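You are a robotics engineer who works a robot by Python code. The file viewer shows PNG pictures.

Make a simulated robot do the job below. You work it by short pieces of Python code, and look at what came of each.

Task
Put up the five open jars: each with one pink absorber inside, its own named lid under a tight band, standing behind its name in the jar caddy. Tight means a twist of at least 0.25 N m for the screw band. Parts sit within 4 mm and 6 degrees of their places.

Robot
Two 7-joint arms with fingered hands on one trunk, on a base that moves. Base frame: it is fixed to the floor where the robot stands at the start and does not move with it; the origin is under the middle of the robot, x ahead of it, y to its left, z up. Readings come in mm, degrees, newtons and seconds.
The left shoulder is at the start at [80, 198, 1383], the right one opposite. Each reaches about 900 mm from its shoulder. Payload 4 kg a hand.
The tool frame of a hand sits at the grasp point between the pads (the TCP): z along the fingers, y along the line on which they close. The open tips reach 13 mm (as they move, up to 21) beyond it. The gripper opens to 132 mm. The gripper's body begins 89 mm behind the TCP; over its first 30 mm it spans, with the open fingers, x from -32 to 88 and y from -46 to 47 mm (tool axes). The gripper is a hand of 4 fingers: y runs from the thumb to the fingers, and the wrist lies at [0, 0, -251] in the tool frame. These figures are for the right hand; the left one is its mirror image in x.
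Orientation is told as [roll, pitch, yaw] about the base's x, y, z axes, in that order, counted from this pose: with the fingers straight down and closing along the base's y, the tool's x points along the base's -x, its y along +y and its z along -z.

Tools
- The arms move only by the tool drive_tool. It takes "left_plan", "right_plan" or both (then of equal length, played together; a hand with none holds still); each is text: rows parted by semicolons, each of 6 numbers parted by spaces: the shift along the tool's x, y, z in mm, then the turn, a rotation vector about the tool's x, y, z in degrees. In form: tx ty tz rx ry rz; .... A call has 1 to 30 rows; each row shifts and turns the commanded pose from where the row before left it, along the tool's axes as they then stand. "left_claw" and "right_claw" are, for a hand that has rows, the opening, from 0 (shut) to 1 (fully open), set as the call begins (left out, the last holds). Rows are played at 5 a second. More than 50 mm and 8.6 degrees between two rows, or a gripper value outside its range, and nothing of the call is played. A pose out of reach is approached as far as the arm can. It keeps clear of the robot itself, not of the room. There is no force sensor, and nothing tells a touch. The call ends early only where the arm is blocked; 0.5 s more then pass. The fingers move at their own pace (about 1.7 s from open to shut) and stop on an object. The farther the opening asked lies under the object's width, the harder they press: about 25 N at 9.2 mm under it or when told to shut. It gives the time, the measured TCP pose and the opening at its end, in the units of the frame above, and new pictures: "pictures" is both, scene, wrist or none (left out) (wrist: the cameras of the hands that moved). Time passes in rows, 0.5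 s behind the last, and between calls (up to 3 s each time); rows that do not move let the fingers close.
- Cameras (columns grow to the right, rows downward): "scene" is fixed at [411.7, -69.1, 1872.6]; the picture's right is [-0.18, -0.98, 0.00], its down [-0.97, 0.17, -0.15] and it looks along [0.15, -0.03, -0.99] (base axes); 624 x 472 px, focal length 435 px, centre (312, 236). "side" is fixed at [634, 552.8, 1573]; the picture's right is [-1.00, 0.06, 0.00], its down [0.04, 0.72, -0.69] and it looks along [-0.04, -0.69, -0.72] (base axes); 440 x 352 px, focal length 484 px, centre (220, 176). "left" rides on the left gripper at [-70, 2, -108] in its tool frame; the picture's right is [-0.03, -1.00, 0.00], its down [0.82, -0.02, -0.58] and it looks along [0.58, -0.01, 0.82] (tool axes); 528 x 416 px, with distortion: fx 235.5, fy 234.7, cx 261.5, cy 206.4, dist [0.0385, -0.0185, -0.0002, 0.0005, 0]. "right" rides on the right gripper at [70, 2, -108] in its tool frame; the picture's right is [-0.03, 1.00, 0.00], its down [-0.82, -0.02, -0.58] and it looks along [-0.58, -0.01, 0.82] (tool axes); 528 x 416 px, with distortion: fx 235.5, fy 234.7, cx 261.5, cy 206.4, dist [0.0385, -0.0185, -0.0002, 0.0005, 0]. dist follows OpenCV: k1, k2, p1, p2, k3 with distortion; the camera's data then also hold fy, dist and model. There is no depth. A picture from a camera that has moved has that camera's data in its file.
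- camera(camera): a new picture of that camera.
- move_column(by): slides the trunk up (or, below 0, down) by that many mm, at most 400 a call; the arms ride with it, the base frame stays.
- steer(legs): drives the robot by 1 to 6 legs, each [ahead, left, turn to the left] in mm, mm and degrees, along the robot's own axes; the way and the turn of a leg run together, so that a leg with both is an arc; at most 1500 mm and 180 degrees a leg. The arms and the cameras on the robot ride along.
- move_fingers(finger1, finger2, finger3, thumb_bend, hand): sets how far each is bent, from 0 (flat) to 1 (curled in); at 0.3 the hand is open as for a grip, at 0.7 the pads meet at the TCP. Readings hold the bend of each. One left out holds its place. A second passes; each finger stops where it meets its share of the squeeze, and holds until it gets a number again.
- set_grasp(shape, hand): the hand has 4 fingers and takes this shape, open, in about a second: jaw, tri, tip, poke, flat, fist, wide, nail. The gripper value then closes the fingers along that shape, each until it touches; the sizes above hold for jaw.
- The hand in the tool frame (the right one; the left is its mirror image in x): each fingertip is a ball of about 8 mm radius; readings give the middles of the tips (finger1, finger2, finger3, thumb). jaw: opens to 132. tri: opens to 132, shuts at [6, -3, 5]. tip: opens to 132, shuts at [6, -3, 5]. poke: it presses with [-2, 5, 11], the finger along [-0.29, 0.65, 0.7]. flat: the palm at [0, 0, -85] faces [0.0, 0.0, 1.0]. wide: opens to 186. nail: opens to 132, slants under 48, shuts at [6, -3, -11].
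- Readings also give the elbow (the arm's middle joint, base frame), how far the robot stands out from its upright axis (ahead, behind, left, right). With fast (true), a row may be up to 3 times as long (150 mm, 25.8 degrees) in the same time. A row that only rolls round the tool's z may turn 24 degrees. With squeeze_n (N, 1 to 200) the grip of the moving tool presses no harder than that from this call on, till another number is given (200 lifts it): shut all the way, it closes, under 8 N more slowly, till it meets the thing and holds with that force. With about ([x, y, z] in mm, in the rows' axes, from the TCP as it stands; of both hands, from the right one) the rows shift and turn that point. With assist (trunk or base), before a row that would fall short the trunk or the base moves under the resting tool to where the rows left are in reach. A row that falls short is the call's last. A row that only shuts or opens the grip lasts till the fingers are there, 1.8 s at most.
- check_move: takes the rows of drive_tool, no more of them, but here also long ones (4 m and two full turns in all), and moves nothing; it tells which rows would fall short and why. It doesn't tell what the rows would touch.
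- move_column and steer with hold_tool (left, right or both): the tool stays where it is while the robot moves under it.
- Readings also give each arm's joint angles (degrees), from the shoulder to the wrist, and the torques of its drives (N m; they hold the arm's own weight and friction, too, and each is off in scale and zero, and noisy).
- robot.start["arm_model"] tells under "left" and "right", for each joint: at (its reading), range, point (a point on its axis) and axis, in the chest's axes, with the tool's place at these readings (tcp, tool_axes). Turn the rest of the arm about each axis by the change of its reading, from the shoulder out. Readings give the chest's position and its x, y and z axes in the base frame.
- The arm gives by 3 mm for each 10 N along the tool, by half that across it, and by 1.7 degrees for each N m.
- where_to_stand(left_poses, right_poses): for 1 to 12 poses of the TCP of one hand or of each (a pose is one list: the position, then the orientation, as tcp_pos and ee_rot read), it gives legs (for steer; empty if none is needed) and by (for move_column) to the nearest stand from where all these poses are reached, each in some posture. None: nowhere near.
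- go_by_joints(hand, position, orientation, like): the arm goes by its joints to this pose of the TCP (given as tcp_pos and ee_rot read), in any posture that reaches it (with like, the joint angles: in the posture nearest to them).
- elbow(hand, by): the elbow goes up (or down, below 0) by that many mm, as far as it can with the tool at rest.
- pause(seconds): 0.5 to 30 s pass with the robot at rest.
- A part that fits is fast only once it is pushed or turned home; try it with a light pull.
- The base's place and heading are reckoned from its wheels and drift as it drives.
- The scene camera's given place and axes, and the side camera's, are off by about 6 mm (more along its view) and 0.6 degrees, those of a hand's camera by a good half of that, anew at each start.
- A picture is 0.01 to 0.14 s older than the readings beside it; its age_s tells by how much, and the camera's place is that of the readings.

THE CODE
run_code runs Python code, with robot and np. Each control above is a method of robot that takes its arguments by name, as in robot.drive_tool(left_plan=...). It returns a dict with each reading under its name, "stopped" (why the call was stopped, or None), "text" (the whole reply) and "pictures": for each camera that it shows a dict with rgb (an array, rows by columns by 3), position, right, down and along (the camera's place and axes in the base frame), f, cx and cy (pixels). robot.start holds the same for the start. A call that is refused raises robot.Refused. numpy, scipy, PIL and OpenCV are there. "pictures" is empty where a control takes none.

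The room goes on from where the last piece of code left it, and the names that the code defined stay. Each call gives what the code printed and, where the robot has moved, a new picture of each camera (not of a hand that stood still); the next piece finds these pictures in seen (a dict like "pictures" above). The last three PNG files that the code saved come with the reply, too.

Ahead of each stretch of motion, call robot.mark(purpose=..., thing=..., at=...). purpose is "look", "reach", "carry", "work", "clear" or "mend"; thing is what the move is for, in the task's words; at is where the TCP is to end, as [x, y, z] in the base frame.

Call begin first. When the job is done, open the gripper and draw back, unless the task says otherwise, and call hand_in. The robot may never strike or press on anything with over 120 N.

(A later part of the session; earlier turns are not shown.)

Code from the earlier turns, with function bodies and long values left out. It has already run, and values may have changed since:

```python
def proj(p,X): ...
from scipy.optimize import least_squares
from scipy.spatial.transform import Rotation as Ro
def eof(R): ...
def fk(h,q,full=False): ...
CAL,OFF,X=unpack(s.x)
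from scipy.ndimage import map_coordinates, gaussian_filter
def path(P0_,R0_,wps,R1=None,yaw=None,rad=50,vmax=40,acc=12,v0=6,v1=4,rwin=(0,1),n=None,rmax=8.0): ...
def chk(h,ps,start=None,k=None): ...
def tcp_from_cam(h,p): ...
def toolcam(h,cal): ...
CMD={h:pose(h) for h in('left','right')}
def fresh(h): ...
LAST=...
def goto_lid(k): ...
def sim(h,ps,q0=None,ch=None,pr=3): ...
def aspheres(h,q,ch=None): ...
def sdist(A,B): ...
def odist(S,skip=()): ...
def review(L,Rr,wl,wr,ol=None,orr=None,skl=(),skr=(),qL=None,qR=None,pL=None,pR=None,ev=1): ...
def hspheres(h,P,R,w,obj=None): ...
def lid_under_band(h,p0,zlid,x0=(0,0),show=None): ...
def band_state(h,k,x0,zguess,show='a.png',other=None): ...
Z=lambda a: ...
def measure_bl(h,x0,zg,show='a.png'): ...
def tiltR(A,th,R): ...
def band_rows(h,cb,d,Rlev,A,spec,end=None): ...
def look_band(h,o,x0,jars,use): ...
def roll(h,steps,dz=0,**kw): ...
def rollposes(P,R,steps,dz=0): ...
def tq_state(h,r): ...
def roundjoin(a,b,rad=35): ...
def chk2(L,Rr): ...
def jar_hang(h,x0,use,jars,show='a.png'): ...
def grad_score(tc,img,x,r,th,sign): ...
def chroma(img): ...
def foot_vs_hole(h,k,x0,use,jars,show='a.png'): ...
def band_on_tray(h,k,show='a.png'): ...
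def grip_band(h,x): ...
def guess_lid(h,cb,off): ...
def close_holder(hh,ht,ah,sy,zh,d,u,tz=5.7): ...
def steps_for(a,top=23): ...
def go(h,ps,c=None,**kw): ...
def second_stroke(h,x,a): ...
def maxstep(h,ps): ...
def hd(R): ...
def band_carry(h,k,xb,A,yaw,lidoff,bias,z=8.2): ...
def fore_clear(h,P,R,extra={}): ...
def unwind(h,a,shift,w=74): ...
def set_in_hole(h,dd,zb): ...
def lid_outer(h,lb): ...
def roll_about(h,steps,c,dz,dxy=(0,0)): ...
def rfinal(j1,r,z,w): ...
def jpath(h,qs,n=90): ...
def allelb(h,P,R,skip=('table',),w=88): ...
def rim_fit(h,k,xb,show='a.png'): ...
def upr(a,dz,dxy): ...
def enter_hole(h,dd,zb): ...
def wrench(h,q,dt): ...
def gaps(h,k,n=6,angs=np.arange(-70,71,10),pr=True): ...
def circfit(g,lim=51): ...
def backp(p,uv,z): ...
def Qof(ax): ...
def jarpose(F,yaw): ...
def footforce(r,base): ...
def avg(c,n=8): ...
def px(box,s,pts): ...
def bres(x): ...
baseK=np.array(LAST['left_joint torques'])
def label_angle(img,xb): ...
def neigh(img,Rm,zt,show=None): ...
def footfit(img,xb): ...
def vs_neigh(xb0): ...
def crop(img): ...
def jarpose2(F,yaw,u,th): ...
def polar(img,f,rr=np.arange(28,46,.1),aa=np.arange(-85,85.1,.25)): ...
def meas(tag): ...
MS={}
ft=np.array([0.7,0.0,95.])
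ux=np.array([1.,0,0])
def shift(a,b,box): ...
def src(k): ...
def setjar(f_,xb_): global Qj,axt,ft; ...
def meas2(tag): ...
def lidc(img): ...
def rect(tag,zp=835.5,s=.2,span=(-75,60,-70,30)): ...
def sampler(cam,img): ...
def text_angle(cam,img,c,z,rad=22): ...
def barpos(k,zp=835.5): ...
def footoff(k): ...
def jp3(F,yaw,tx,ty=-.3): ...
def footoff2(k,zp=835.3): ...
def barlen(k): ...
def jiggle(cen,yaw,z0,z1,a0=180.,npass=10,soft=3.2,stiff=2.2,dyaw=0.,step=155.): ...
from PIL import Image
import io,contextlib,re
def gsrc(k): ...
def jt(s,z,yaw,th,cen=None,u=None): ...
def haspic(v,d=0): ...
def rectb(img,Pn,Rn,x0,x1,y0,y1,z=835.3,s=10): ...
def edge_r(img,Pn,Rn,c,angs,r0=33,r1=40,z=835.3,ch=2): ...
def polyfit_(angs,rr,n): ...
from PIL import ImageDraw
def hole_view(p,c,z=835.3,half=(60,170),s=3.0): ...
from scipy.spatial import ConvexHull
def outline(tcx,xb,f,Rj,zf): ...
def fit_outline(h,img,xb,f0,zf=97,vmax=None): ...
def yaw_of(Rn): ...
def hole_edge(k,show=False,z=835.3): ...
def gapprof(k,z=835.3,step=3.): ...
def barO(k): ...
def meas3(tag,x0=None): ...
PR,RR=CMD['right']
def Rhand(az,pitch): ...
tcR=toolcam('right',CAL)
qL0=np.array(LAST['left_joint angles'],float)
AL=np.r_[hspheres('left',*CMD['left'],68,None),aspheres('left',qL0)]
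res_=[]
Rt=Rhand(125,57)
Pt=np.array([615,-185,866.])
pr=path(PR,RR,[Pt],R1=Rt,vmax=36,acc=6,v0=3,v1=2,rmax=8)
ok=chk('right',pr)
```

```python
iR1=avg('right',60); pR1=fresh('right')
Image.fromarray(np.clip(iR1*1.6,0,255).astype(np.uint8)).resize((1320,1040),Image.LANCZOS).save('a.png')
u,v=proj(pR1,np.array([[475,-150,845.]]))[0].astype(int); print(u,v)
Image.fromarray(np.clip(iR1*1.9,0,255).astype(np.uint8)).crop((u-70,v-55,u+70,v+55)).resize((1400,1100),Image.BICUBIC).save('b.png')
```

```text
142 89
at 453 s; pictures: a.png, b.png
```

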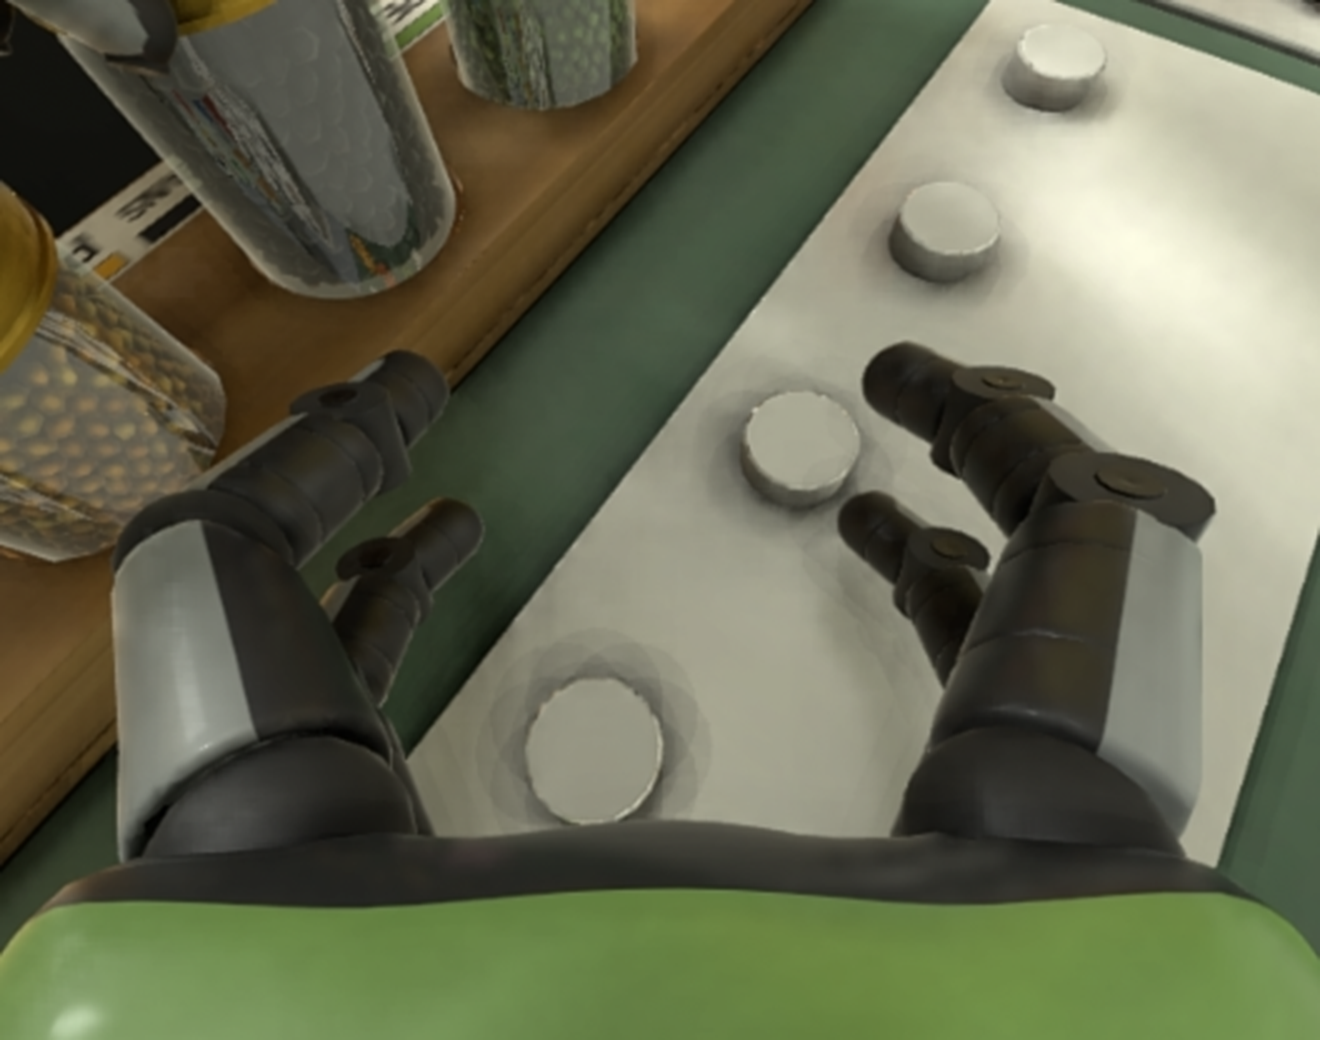

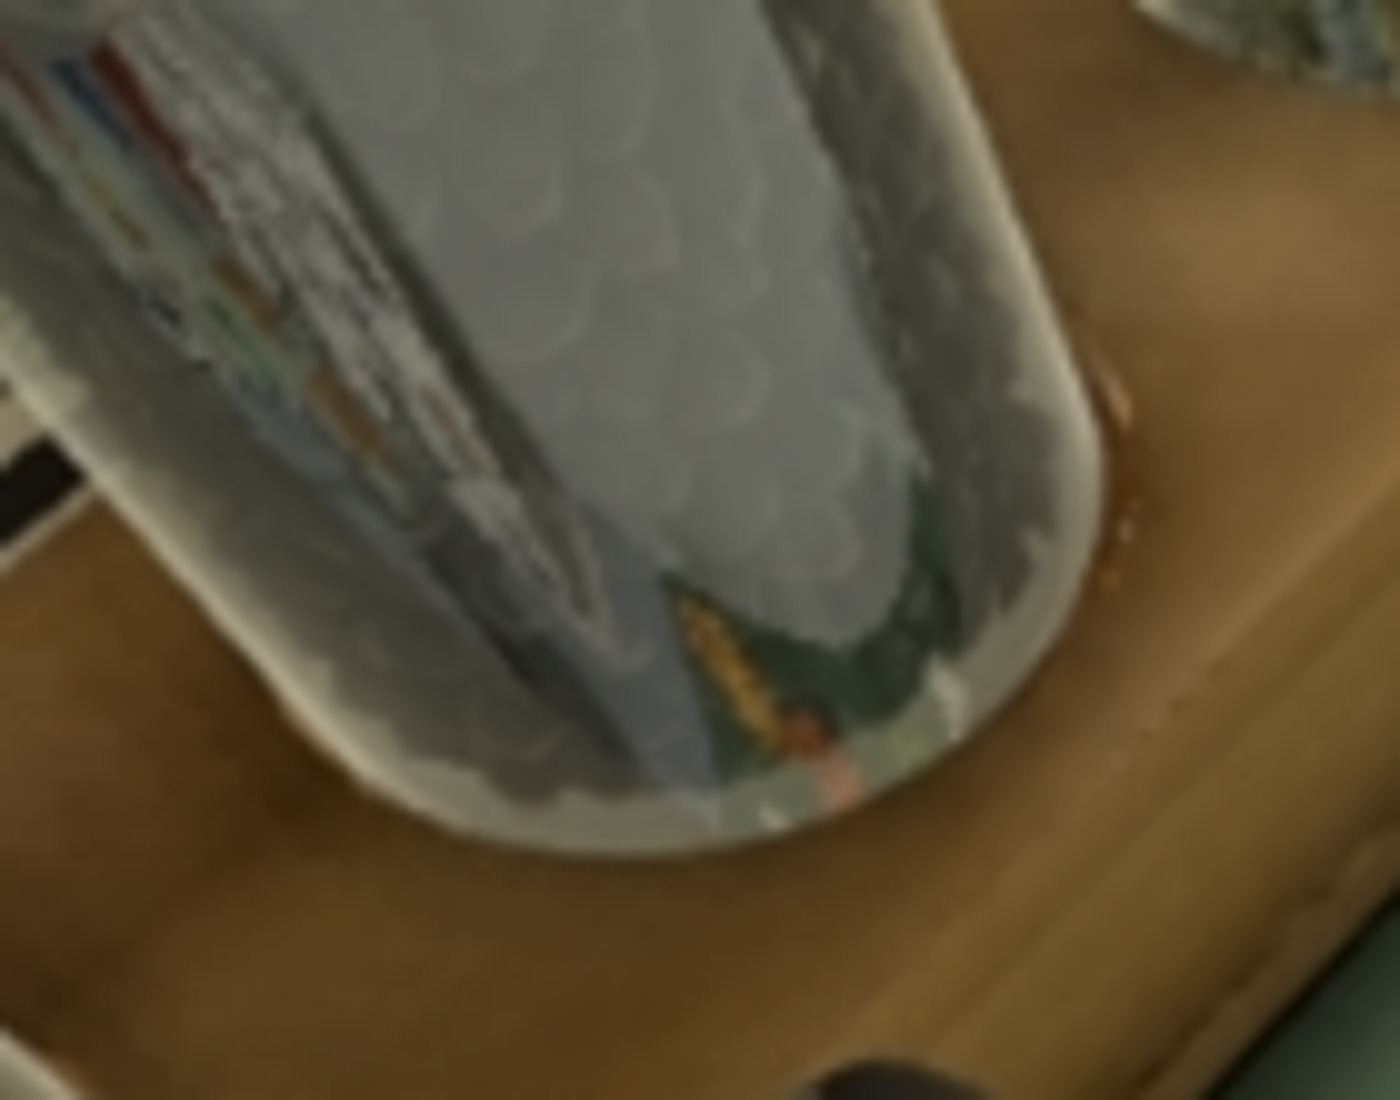

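```python
im=meas3(49)
xb_,f_,_,_,Pn,Rn_=MS[49]; P_,R_=CMD['left']
b_w=P_+R_@xb_[:3]; ax_w=R_@(f_-xb_[:3]); ax_w/=np.linalg.norm(ax_w)
b_t=np.array([.8,-.9,-3.3]); ax_t=np.array([.6,.2,97.]); ax_t/=np.linalg.norm(ax_t)
v=np.cross(R_@ax_t,ax_w); Rg=Ro.from_rotvec(v).as_matrix()@R_; Pg=b_w-Rg@b_t+[0,0,.8]
print(Pg-P_,eof(Rg))
ps=[(P_+(Pg-P_)*f,Ro.from_rotvec(v*f).as_matrix()@R_) for f in(.55,1)]
robot.mark(purpose="mend",thing="black beans jar, gripped afresh by its band",at=Pg.round().tolist())
r=go('left',ps)
r=go('left',[CMD['left']]*3,50,squeeze_n=24); F=footforce(r,baseK)
```

```text
left band [ 2.1   2.43 -6.39  2.89 -2.05] res 0.161 [29, 25, 10]
49 label 109.0 foot [ 0.74 -2.34 90.61] R 35.03 TCP [ 463.1 -148.   926.7] cmd [ 464.1 -148.7  926.1] yaw 201.6 
  top leans [ 1.82 -1.93] = 2.7 toward -47 bottom 834.1 foot base [ 462.9 -146.1] bar offset [-1.57 -0.04]
[ 2.30289657 -2.4876034   3.86592324] [  -2.92998245   -1.15422641 -158.45473783]
t 453.5 stopped None chest [194.6, -158.8, 1313.3]
  left [466.3, -151.0, 931.7] [-2.6, -1.1, -158.3] err [-0.1, 0.2, 1.7] [-0.29, -0.17, 0.16] w 68.2 
    q [-44.6, -53.7, 87.2, 80.1, 68.5, -157.7, 44.8] tq [-0.46, 3.22, 8.76, 6.79, -0.01, -0.14, -0.23] 
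    tips [[-18.0, 42.8, 5.3], [18.7, 43.3, 5.2], [17.6, -41.5, 5.9], [-18.0, -41.6, 5.6]]
t 454.8 stopped None chest [194.5, -158.5, 1313.3]
  left [466.5, -149.7, 929.4] [-2.6, -1.1, -158.3] err [0.1, 1.5, -0.6] [-0.29, -0.17, 0.16] w 57.5 
    q [-44.6, -53.5, 86.8, 80.2, 68.3, -157.5, 44.7] tq [-0.2, 4.42, 9.82, 7.45, 0.06, -0.23, -0.24] 
    tips [[-18.4, 37.0, 4.4], [17.7, 36.7, 4.3], [18.0, -36.3, 5.6], [-18.6, -36.0, 4.0]]
force on foot [ 0.4 -0.5  0.4] res [-0.9  1.1  0.8 -1.6  0.2 -0.4  0.2]
at 455 s; pictures: scene, left, side
```

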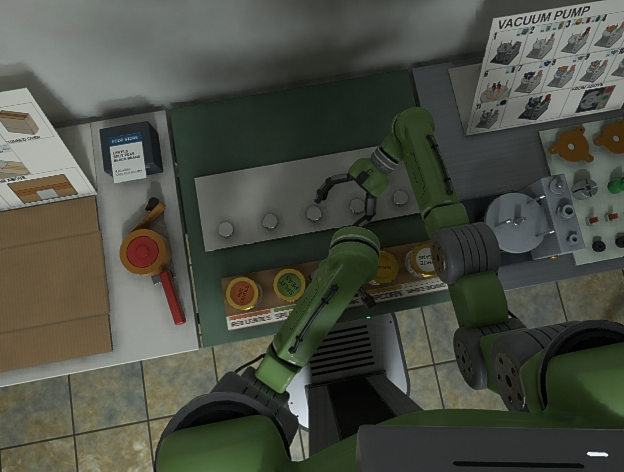

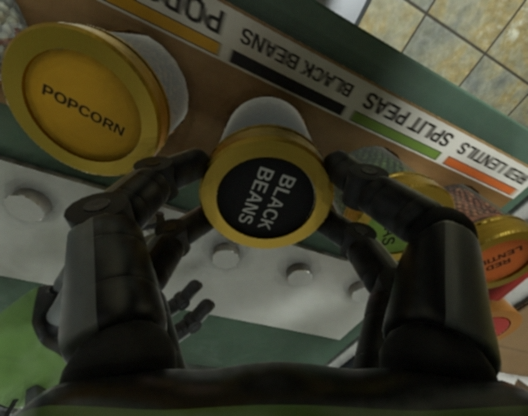

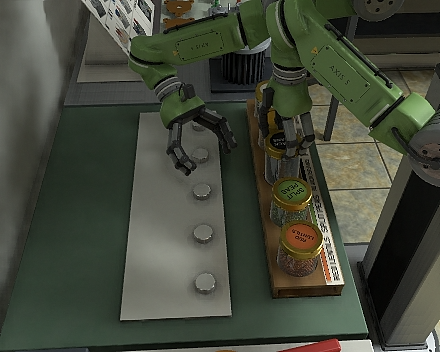

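```python
im=meas3(50,[.8,-.9,-3.3,0,0]); barlen(50)
def rview(name='b.png',n=30):
    i_=avg('right',n); Image.fromarray(np.clip(i_*1.9,0,255).astype(np.uint8)).crop((72,34,212,144)).resize((1120,880),Image.BICUBIC).save(name); return i_
iR2=rview()
```

```text
left band [ 1.06  0.39 -2.23  0.9  -1.52] res 0.157 [28, 26, 12]
50 label 108.5 foot [ 0.87 -0.94 94.77] R 35.07 TCP [ 465.3 -150.2  929.2] cmd [ 466.4 -151.2  930. ] yaw 201.6 
  top leans [ 2.53 -2.69] = 3.7 toward -47 bottom 832.6 foot base [ 462.2 -145.7] bar offset [-1.62 -0.42]
50 pitch 105.24 centre y -0.55 TCP z 928.7 bottom 832.0
at 455 s; pictures: b.png
```

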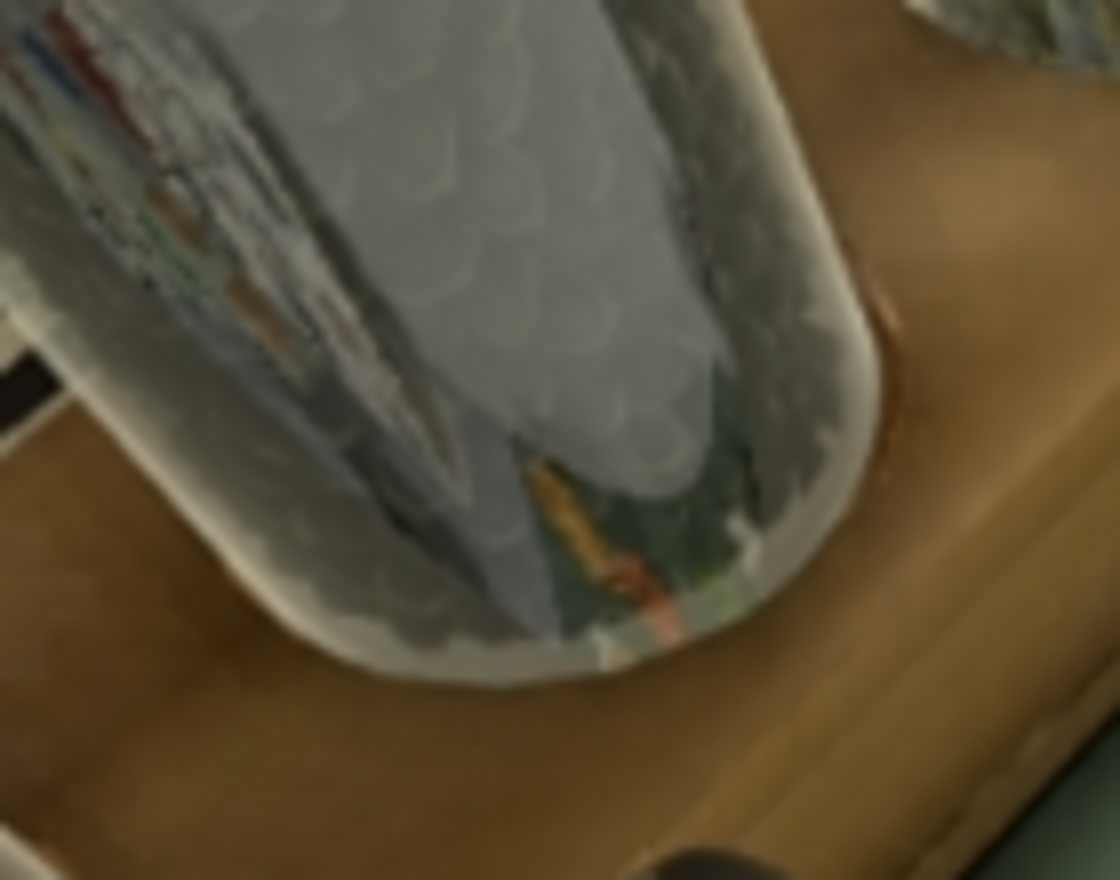

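```python
setjar(MS[50][1],MS[50][0]); P_,R_=CMD['left']; Fc=P_+R_@ft; print(Fc)
ck=Fc+np.array([1.55,.35,0]); u47=np.array([np.cos(np.radians(-47)),np.sin(np.radians(-47)),0])
seq=[(0,1.8,201.5,2.9),(.3,3.6,201,1.5),(.9,4.4,199.5,.3),(1.15,3.8,198,0),(1,2.6,197,0)]
ps=[jarpose2(Fc+(ck-Fc)*a+[0,0,z],yw,u47,t) for a,z,yw,t in seq]
full=ps+[jarpose2(ck+[0,0,-2],yw,u47,0) for yw in (190,183,176,169,162)]+[jarpose2(ck+[0,0,-25],169,u47,0)]
ok=chk('left',full); review(full,None,64,88,skl=('table',),ev=2)
if 'every row' in ok:
    robot.mark(purpose="mend",thing="black beans jar, stood upright over its hole in the jar caddy",at=ps[-1][0].round().tolist())
    r=go('left',ps); F=footforce(r,baseK)
```

```text
[ 463.28230904 -146.14455594  835.18075615]
left 11 1 every row is in reach
0 L [465, -150, 932] [-44, -54, 86, 82, 68, -157, 44] ('cY', 20) | R [615, -185, 866] [0, 3, 67, 4, 99, -139, 19] ('tray', 32) | LR 70
2 L [464, -146, 935] [-44, -54, 82, 88, 67, -156, 40] ('cG', 24) | R [615, -185, 866] [0, 3, 67, 4, 99, -139, 19] ('tray', 32) | LR 75
4 L [464, -146, 933] [-44, -54, 81, 89, 67, -156, 38] ('cG', 23) | R [615, -185, 866] [0, 3, 67, 4, 99, -139, 19] ('tray', 32) | LR 75
6 L [464, -145, 928] [-44, -51, 77, 92, 70, -158, 26] ('cG', 24) | R [615, -185, 866] [0, 3, 67, 4, 99, -139, 19] ('tray', 32) | LR 78
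8 L [464, -145, 928] [-44, -49, 75, 93, 73, -162, 15] ('cG', 21) | R [615, -185, 866] [0, 3, 67, 4, 99, -139, 19] ('tray', 32) | LR 86
10 L [464, -145, 905] [-44, -45, 65, 97, 70, -159, 12] ('cG', 10) | R [615, -185, 866] [0, 3, 67, 4, 99, -139, 19] ('tray', 32) | LR 78
t 456.2 stopped None chest [194.7, -158.5, 1313.3]
  left [463.3, -145.1, 931.5] [1.1, 0.1, -162.7] err [-0.4, 0.7, -1.3] [-0.31, -0.08, 0.3] w 57.5 
    q [-43.6, -54.3, 80.3, 90.4, 66.5, -154.8, 37.2] tq [-0.19, 3.29, 10.07, 7.69, 0.02, -0.16, -0.19] 
    tips [[-18.4, 37.0, 4.4], [17.6, 37.5, 4.8], [18.0, -36.3, 5.6], [-19.7, -36.3, 5.3]]
force on foot [ 0.3 -0.4  0.6] res [-0.9 -1.2  1.5 -0.8 -0.5  0.4  1.4]
at 456 s; pictures: scene, left, side
```

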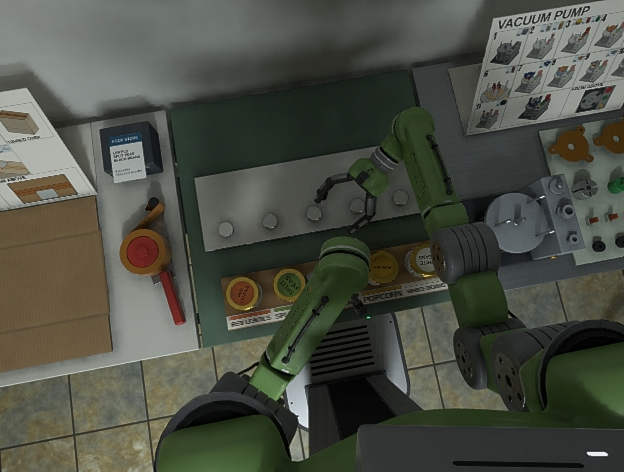

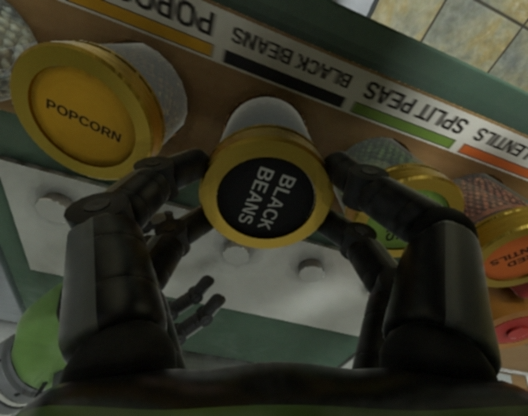

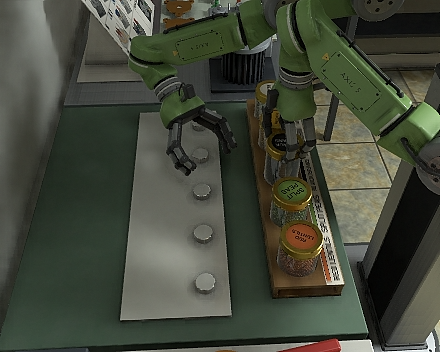

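```python
im=meas3(51); barlen(51); iR3=rview()
```

```text
left band [ 1.2   0.42 -1.99  0.63 -1.26] res 0.16 [29, 26, 12]
51 label 109.0 foot [ 1.12 -0.77 95.01] R 34.93 TCP [ 463.2 -145.   932.2] cmd [ 463.7 -145.8  932.8] yaw 197.2 
  top leans [0.01 0.34] = 0.3 toward 88 bottom 835.2 foot base [ 464.5 -145.6] bar offset [0.2  0.66]
51 pitch 105.81 centre y 0.25 TCP z 930.7 bottom 833.6
at 456 s; pictures: b.png
```

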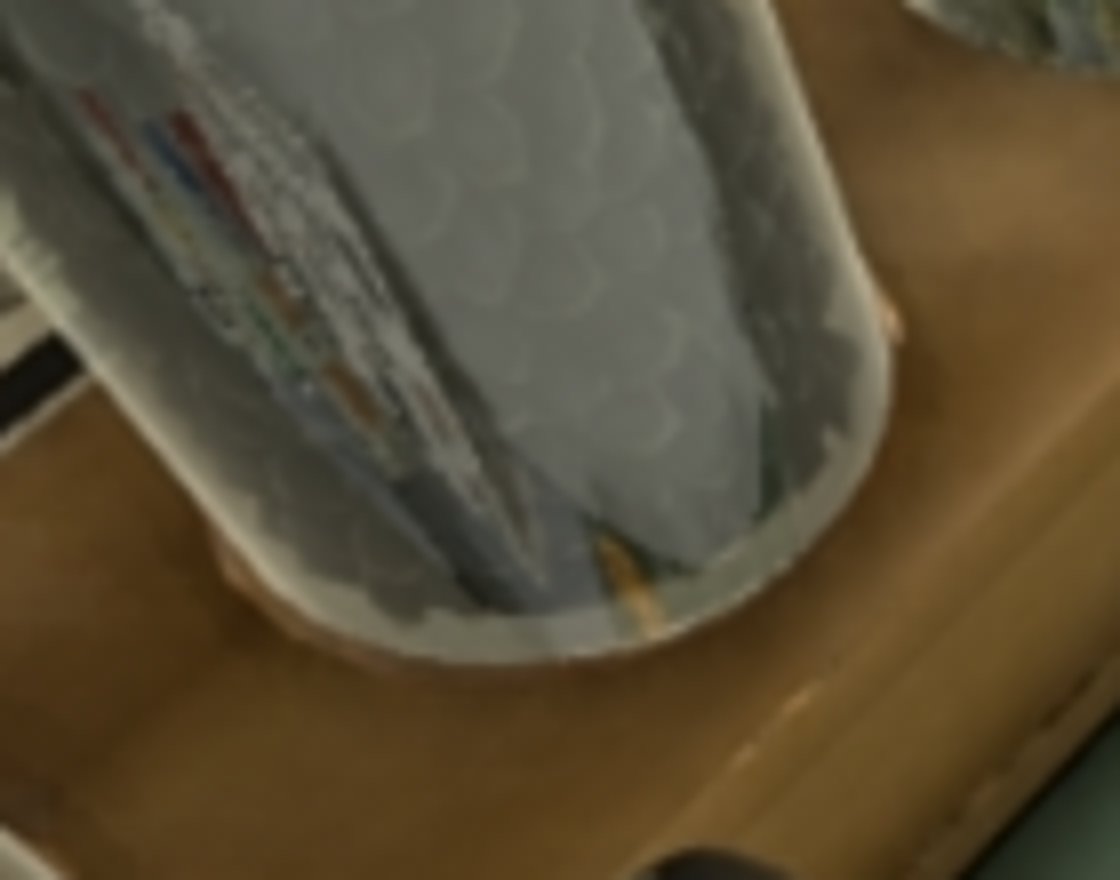

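```python
pRn=fresh('right'); PRn,RRn=tcp_from_cam('right',pRn)
def projR(X,d=np.zeros(6)):
    Rr=Ro.from_rotvec(np.radians(d[3:])).as_matrix(); X=(np.asarray(X,float)-[463.1,-147,835.3])@Rr.T+[463.1,-147,835.3]+d[:3]
    return proj(tcR,(X-PRn)@RRn)
def gon(c,a0,a1,n=60,ap=36.3):
    an=np.linspace(a0,a1,n); rr=ap/np.cos(np.radians((an%18)-9)); return np.c_[c[0]+rr*np.cos(np.radians(an)),c[1]+rr*np.sin(np.radians(an)),835.3+0*an]
def show_over(img,curves,box,s,name,gain=1.9):
    I=Image.fromarray(np.clip(img*gain,0,255).astype(np.uint8)).crop(box).resize(((box[2]-box[0])*s,(box[3]-box[1])*s),Image.BICUBIC); dr=ImageDraw.Draw(I)
    for cv,col in curves:
        for u,v in cv: x=(u+.5-box[0])*s; y=(v+.5-box[1])*s; dr.ellipse((x-1.2,y-1.2,x+1.2,y+1.2),fill=col)
    I.save(name)
HC={'G':(462.9,-42.),'K':(463.1,-147.),'Y':(463.3,-252.)}
cv=[(projR(gon(HC[k],-120,90,120)),'red') for k in HC]
cv.append((projR(np.c_[np.full(60,414.7),np.linspace(-195,-99,60),np.full(60,835.3)]),'cyan'))
show_over(iR2,cv,(0,0,280,235),5,'a.png')
```

```text
at 456 s; pictures: a.png
```

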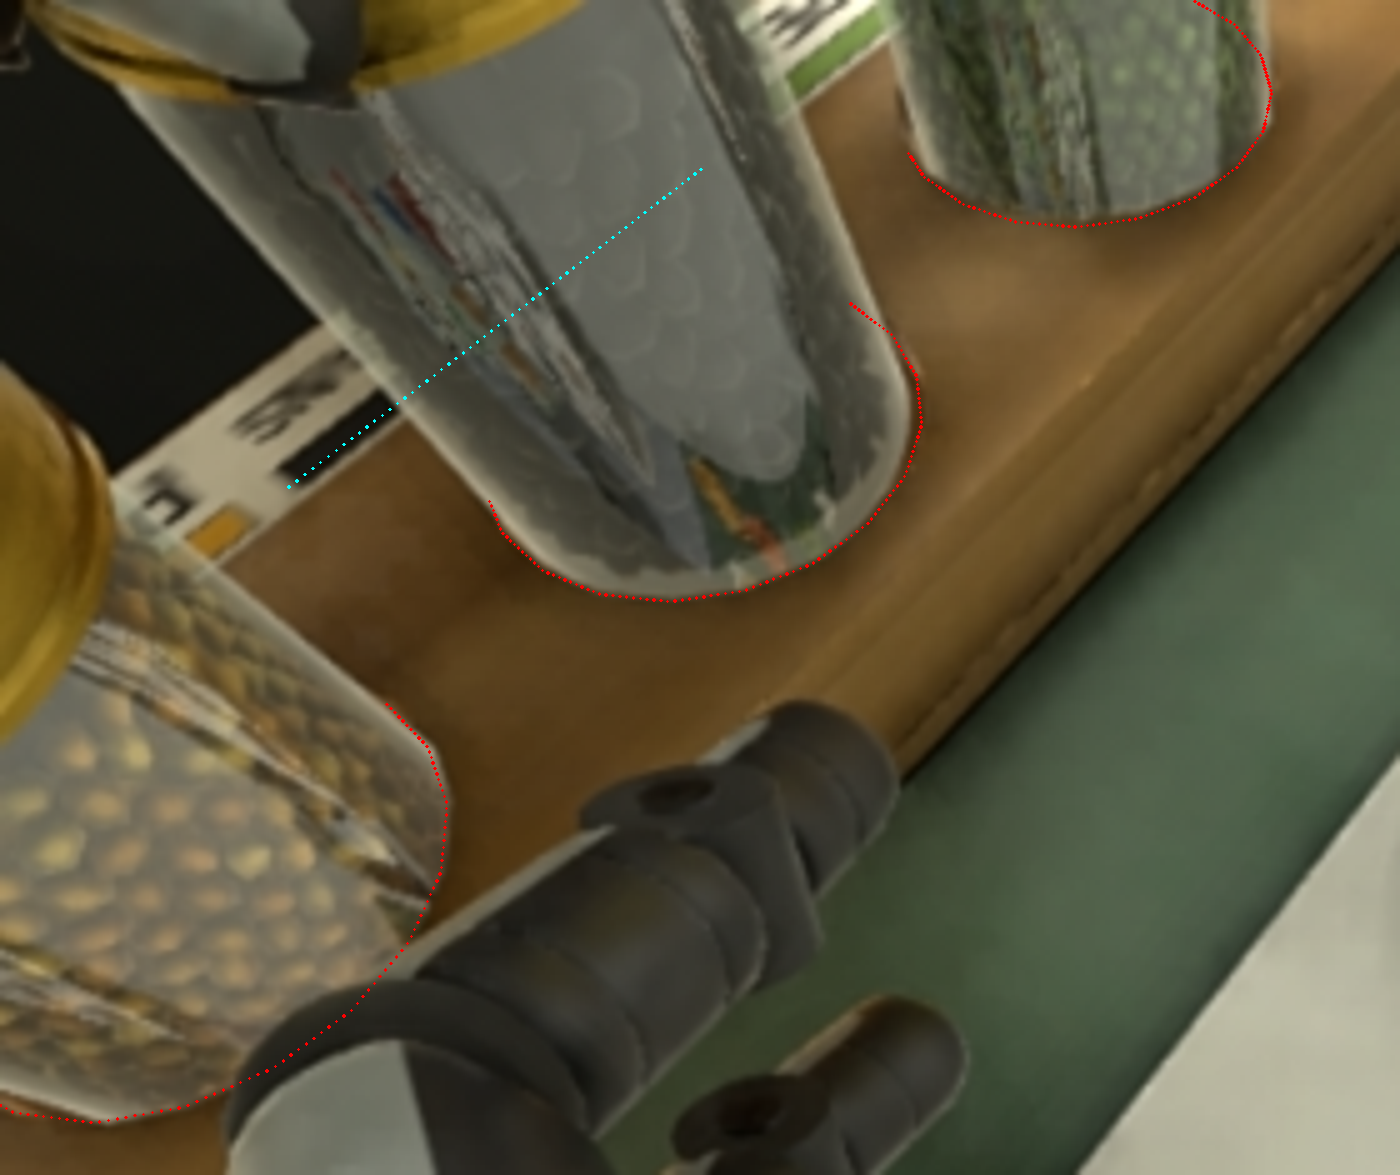

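```python
def edge_pts(img,uv,w=2.5,ch=2):
    T=np.gradient(uv,axis=0); T/=np.linalg.norm(T,axis=1)[:,None]; N=np.c_[T[:,1],-T[:,0]]; c=uv.mean(0); N*=np.sign(((uv-c)*N).sum(1).mean())
    lin=(img[...,ch]/255.)**2.2; out=[]
    for p,n in zip(uv,N):
        t=np.arange(-w,w+.01,.1); v=map_coordinates(lin,(p+np.outer(t,n))[:,::-1].T,order=3); g=-np.gradient(v); ww=np.clip(g-.3*g.max(),0,None); out.append(p+n*(ww@t/max(ww.sum(),1e-9)))
    return np.array(out),N
arcsR=[('G',-95,5),('K',-68,-12),('Y',42,80),('Y',-36,-12)]
dR=np.zeros(6)
for it in range(3):
    EE=[edge_pts(iR2,projR(gon(HC[k],a,b,40),dR)) for k,a,b in arcsR]
    f_=lambda d:np.concatenate([((projR(gon(HC[k],a,b,40),d)-E)*N).sum(1) for (k,a,b),(E,N) in zip(arcsR,EE)]+[d[:3]*.15,d[3:]*.5])
    so=least_squares(f_,dR,loss='soft_l1',f_scale=.15); dR=so.x
print(dR.round(2),[round(float(np.mean(so.fun[i*40:(i+1)*40])),2) for i in range(4)],np.abs(so.fun).mean().round(3))
def jar_out(x,lean,heel=1.0):
    up=np.array([np.radians(lean[0]),np.radians(lean[1]),1.]); up/=np.linalg.norm(up); e1=np.cross([0,1.,0],up); e1/=np.linalg.norm(e1); e2=np.cross(up,e1)
    th=np.linspace(0,2*np.pi,300,endpoint=False); ring=np.outer(np.cos(th),e1)+np.outer(np.sin(th),e2); c=np.array([463.1+x[0],-147+x[1],835.3+x[2]])
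    prof=[(35-heel+heel*np.sin(t),heel-heel*np.cos(t)) for t in np.linspace(0,np.pi/2,4)]+[(35,20),(35,45)]
    uv=np.vstack([projR(c+up*h+r_*ring,dR) for r_,h in prof]); h=ConvexHull(uv); return uv[h.vertices],h.equations
def fitR(img,x0,lean,heel=1.0,fix=None):
    x=np.array(x0,float); lin=(img[...,2]/255.)**2.2
    for it in range(3):
        V,eq=jar_out(x,lean,heel); Vc=np.vstack([V,V[:1]]); s=np.r_[0,np.cumsum(np.linalg.norm(np.diff(Vc,axis=0),axis=1))]; ss=np.arange(0,s[-1],1.)
        Q=np.c_[np.interp(ss,s,Vc[:,0]),np.interp(ss,s,Vc[:,1])]; T=np.gradient(Q,axis=0); T/=np.linalg.norm(T,axis=1)[:,None]; N=np.c_[T[:,1],-T[:,0]]
        ok=(Q[:,1]>np.where(Q[:,0]<130,88,30)); E=[]
        for p,n in zip(Q[ok],N[ok]):
            t=np.arange(-3,3.01,.1); v=map_coordinates(lin,(p+np.outer(t,n))[:,::-1].T,order=3); g=-np.gradient(v); w=np.clip(g-.3*g.max(),0,None); E.append(p+n*(w@t/max(w.sum(),1e-9)))
        E=np.array(E)
        def res(y):
            _,eq=jar_out(y,lean,heel); r_=(E@eq[:,:2].T+eq[:,2]).max(1)
            return r_ if fix is None else np.r_[r_,(y[:2]-fix)*30]
        so=least_squares(res,x,loss='soft_l1',f_scale=.15,jac='3-point',diff_step=None); x=so.x
    return x.round(2),round(float(np.abs(so.fun).mean()),3)
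for heel in (.2,1,2,3,4): print(heel,'free',fitR(iR3,[.2,.66,1],(0,.34),heel),'fixed xy',fitR(iR3,[.2,.66,1],(0,.34),heel,np.array([.2,.66])),'| rest',fitR(iR1,[-1.6,0,-1],(1.8,-1.9),heel))
```

```text
[ 0.3   0.65  0.93  0.45  0.65 -0.06] [0.09, 0.03, 0.12, -0.3] 0.438
0.2 free (array([0.53, 0.4 , 0.57]), 0.176) fixed xy (array([0.2 , 0.62, 0.17]), 0.204) | rest (array([-0.66, -0.53, -0.18]), 0.103)
1 free (array([0.57, 0.37, 0.09]), 0.168) fixed xy (array([ 0.2 ,  0.61, -0.35]), 0.198) | rest (array([-0.62, -0.53, -0.66]), 0.118)
2 free (array([ 0.62,  0.34, -0.52]), 0.162) fixed xy (array([ 0.2 ,  0.61, -1.01]), 0.191) | rest (array([-0.6 , -0.54, -1.27]), 0.134)
3 free (array([ 0.68,  0.31, -1.12]), 0.158) fixed xy (array([ 0.2 ,  0.61, -1.67]), 0.189) | rest (array([-0.59, -0.53, -1.9 ]), 0.151)
4 free (array([ 0.74,  0.29, -1.72]), 0.162) fixed xy (array([ 0.2 ,  0.61, -2.33]), 0.195) | rest (array([-0.58, -0.52, -2.53]), 0.173)
at 456 s; pictures: none, as the robot has not moved
```

```python
setjar(MS[51][1],MS[51][0]); P_,R_=CMD['left']; Fc=P_+R_@ft; ck=Fc+np.array([-.35,-.7,-2.6]); print(ck)
def up_(c,z,yw): return jarpose2(c+[0,0,z],yw,ux,0.)
def stat(r):
    b=io.StringIO()
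    with contextlib.redirect_stdout(b): F=footforce(r,baseK)
    ez=r['left_tcp_pos'][2]-CMD['left'][0][2]; t7=r['left_joint torques'][6]+.25
    print('   F',F.round(1),'z',round(r['left_tcp_pos'][2],1),'ez',round(ez,1),'twist',round(t7,2),'yaw',round(r['left_ee_rot'][2]%360,1)); return F,ez,t7
robot.mark(purpose="work",thing="black beans jar, turned lightly into its hole in the jar caddy",at=[463,-147,928])
ps=[up_(ck,1.8,196.8),up_(ck,0,196.2),up_(ck,-1.2,195),up_(ck,-1.6,193),up_(ck,-1.7,190.7),up_(ck,-1.7,188.4),up_(ck,-1.7,186.1)]
r=go('left',ps,quiet=True); stat(r)
```

```text
[ 464.77253109 -146.58247315  835.1835726 ]
   F [1.  0.  4.4] z 928.7 ez 0.2 twist -0.33 yaw 186.6
at 458 s; pictures: scene, left, side
```

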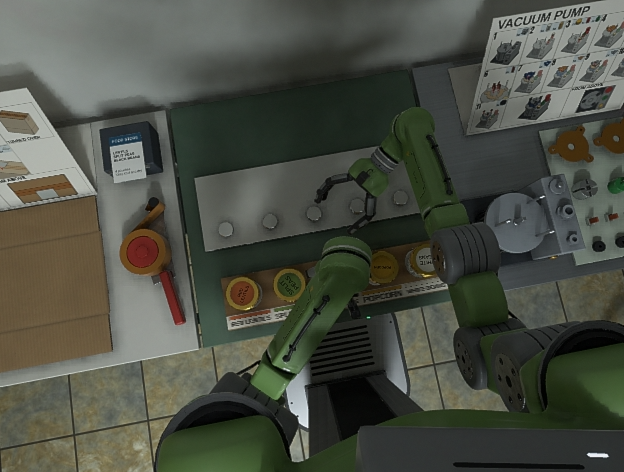

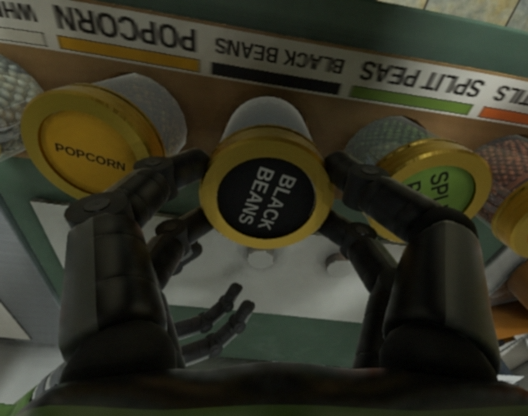

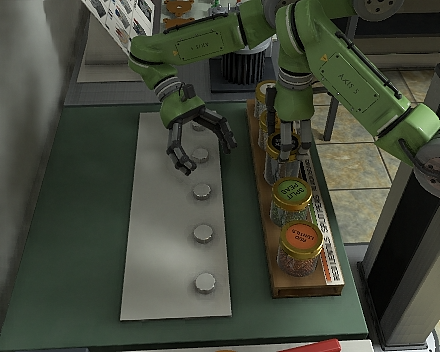

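```python
im=meas3(52); barlen(52); iR4=rview()
def leanof(k):
    xb,f,_,_,Pn,Rn=MS[k]; ax=f-xb[:3]; ax=Rn@ax/np.linalg.norm(ax); return -np.degrees(ax[:2])
print(fitR(iR4,[*barO(52),0],leanof(52),1.),fitR(iR4,[*barO(52),0],leanof(52),1.,barO(52)))
```

```text
left band [ 1.54  0.36 -1.56  0.89 -0.89] res 0.183 [30, 26, 13]
52 label 108.5 foot [ 0.81 -1.37 95.44] R 35.15 TCP [ 462.4 -147.   929.3] cmd [ 463.5 -146.3  928.5] yaw 186.5 
  top leans [ 0.31 -0.08] = 0.3 toward -15 bottom 831.9 foot base [ 463.4 -147. ] bar offset [-0.7  -0.26]
52 pitch 105.69 centre y -0.6 TCP z 928.0 bottom 830.6
(array([-0.37, -0.55, -2.02]), 0.143) (array([-0.7 , -0.33, -2.4 ]), 0.171)
at 458 s; pictures: b.png
```

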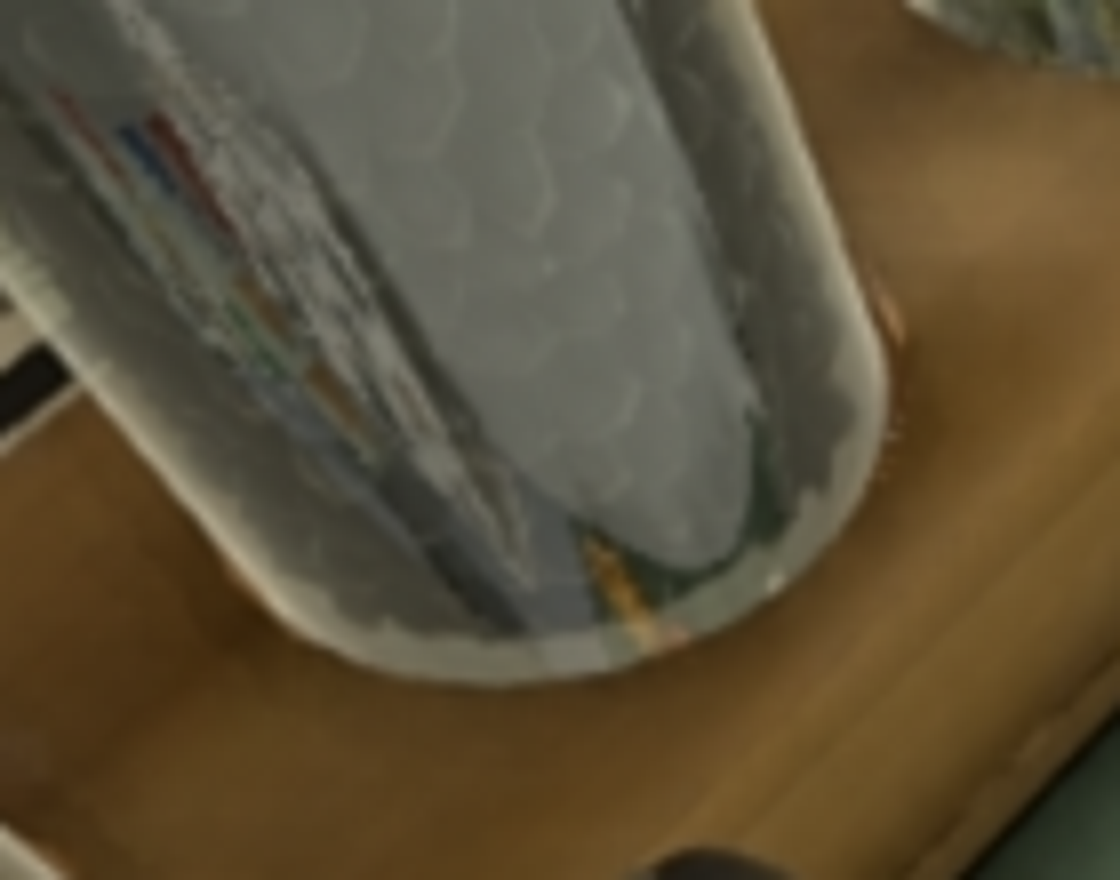

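```python
ps=[up_(ck,-2.0,184.3),up_(ck,-2.3,182.1),up_(ck,-2.5,179.9),up_(ck,-2.7,177.7),up_(ck,-2.9,175.7)]
r=go('left',ps,quiet=True); stat(r)
```

```text
F [ 7.2 -4.4 -0.3] z 928.8 ez 1.5 twist -1.47 yaw 178.7
at 459 s; pictures: scene, left, side
```

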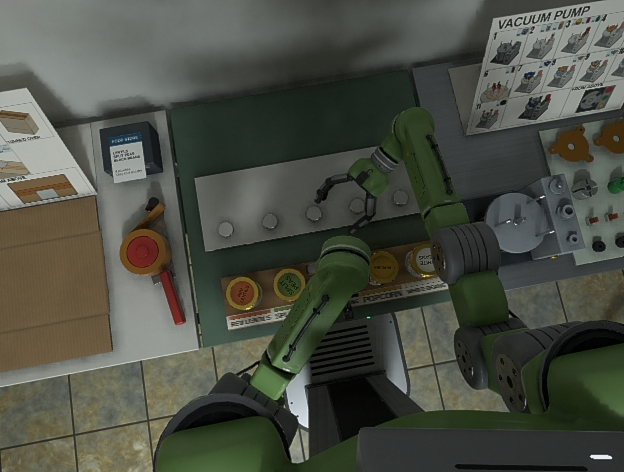

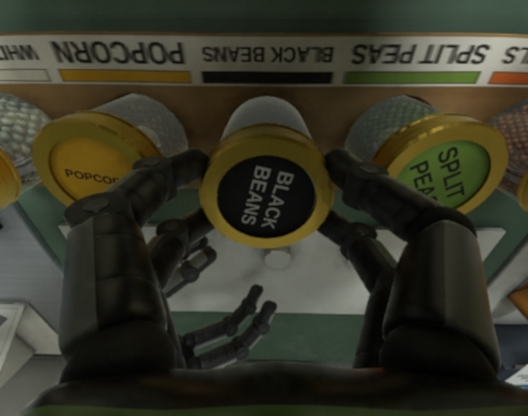

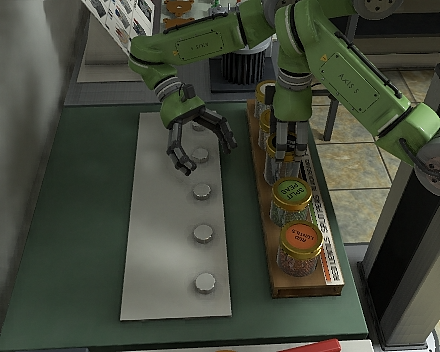

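```python
im=meas3(53); barlen(53); iR5=rview()
```

```text
left band [ 0.63  0.27 -1.64  1.03 -0.41] res 0.156 [30, 26, 13]
53 label 102.5 foot [ 0.69 -1.27 95.36] R 35.08 TCP [ 463.1 -145.   927.1] cmd [ 463.6 -146.1  927.3] yaw 178.5 
  top leans [0.03 0.11] = 0.1 toward 76 bottom 829.7 foot base [ 463.7 -145.4] bar offset [-0.22 -0.19]
53 pitch 104.55 centre y 0.04 TCP z 928.0 bottom 830.6
at 459 s; pictures: b.png
```

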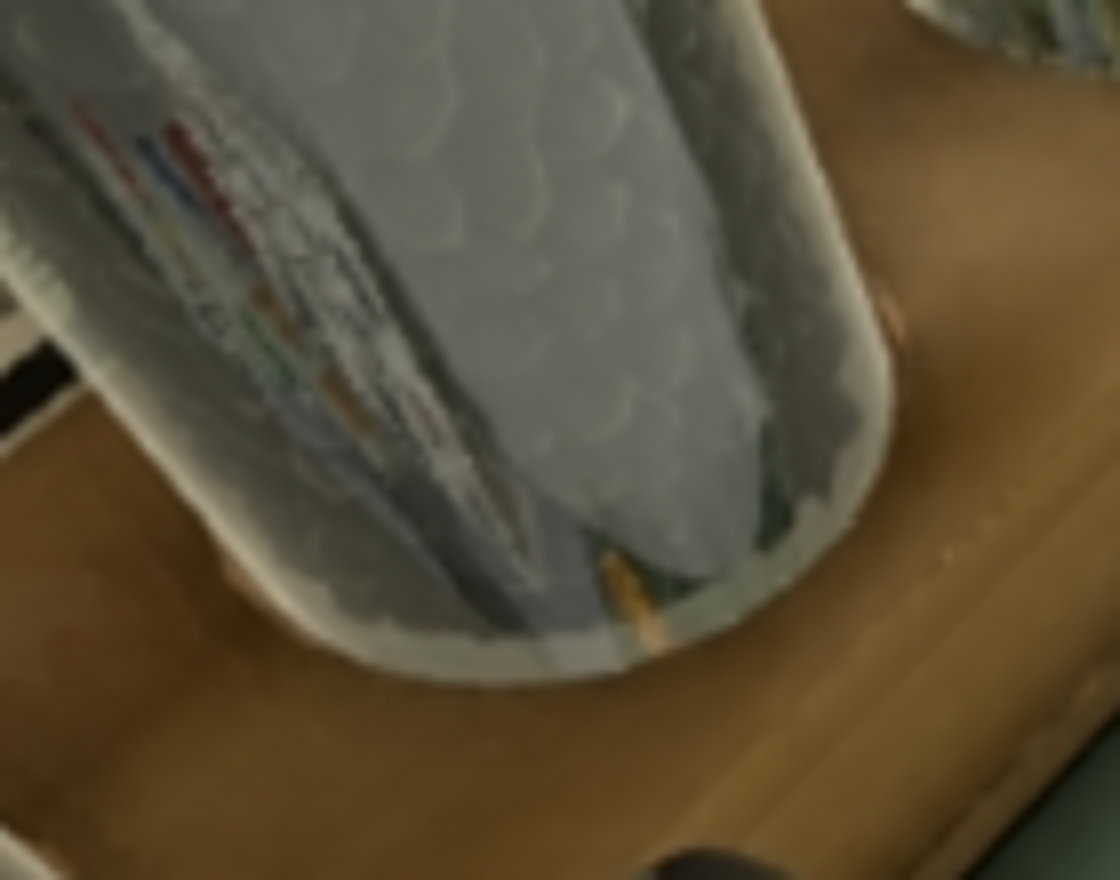

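```python
for k in (32,33,37,38,42,43,44,47,48,50,51,52,53): barlen(k)
print(LAST['left_fingertips'] if 'left_fingertips' in LAST else [k for k in LAST if 'left' in k])
robot.mark(purpose="work",thing="black beans jar, pressed on into its hole in the jar caddy",at=[463,-147,918])
ps=[up_(ck,-3.1,178.5),up_(ck,-3.6,181.3),up_(ck,-4.2,183.2)]
r=go('left',ps); stat(r)
```

```text
32 pitch 103.47 centre y 1.18 TCP z 930.5 bottom 835.2
33 pitch 104.23 centre y -0.45 TCP z 929.3 bottom 833.0
37 pitch 105.55 centre y -1.17 TCP z 927.4 bottom 831.6
38 pitch 105.57 centre y -1.38 TCP z 927.3 bottom 832.0
42 pitch 105.83 centre y 0.16 TCP z 928.8 bottom 833.1
43 pitch 105.11 centre y 0.83 TCP z 925.8 bottom 831.4
44 pitch 105.76 centre y 0.53 TCP z 925.3 bottom 831.0
47 pitch 104.75 centre y -0.2 TCP z 925.9 bottom 832.2
48 pitch 106.11 centre y -0.66 TCP z 925.0 bottom 832.8
50 pitch 105.24 centre y -0.55 TCP z 928.7 bottom 832.0
51 pitch 105.81 centre y 0.25 TCP z 930.7 bottom 833.6
52 pitch 105.69 centre y -0.6 TCP z 928.0 bottom 830.6
53 pitch 104.55 centre y 0.04 TCP z 928.0 bottom 830.6
[[-18.0, 38.5, 5.4], [18.2, 36.9, 5.4], [18.0, -36.3, 5.6], [-18.4, -35.4, 4.8]]
t 460.4 stopped None chest [193.3, -158.5, 1315.7]
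  left [463.3, -146.4, 928.4] [0.8, 0.0, -177.5] err [-0.3, -0.1, 2.4] [-0.1, 0.04, -0.7] w 57.3 
    q [-43.9, -53.0, 79.0, 89.8, 65.9, -154.2, 22.1] tq [-0.01, 1.5, 5.97, 4.95, 0.17, 0.06, -0.03] 
    tips [[-17.7, 37.4, 5.2], [18.2, 36.9, 5.4], [18.0, -36.3, 5.6], [-19.2, -36.2, 4.6]]
   F [-0.2  0.7 11. ] z 928.4 ez 2.4 twist 0.22 yaw 182.5
at 460 s; pictures: scene, left, side
```

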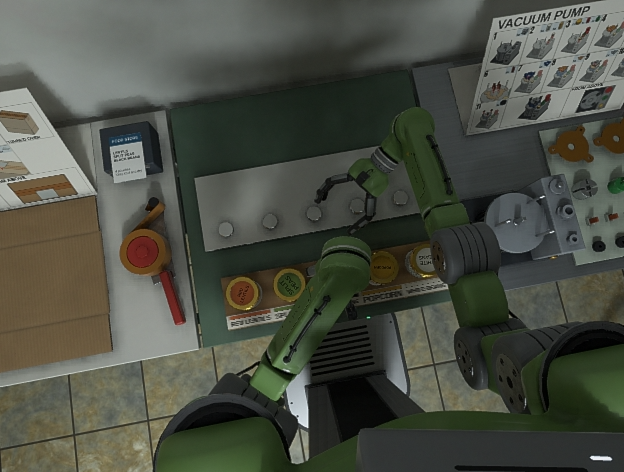

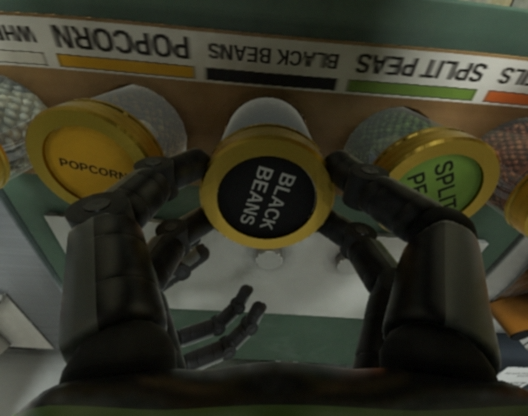

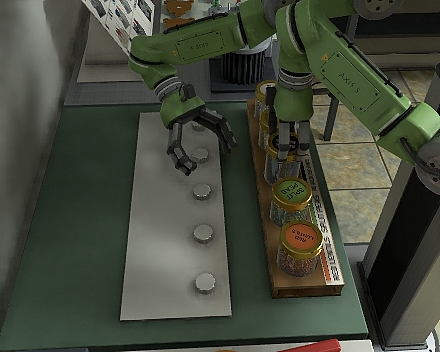

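```python
im=meas3(54); barlen(54); iR6=rview()
```

```text
left band [ 0.92  0.09 -1.88  0.89 -0.18] res 0.168 [30, 24, 12]
54 label 106.0 foot [ 1.52 -1.38 95.12] R 35.14 TCP [ 463.1 -146.5  928.9] cmd [ 463.6 -146.3  926. ] yaw 182.3 
  top leans [-0.37 -0.09] = 0.4 toward -166 bottom 831.8 foot base [ 464.6 -146.4] bar offset [-0.4  0.2]
54 pitch 105.82 centre y -0.21 TCP z 927.3 bottom 830.2
at 460 s; pictures: b.png
```

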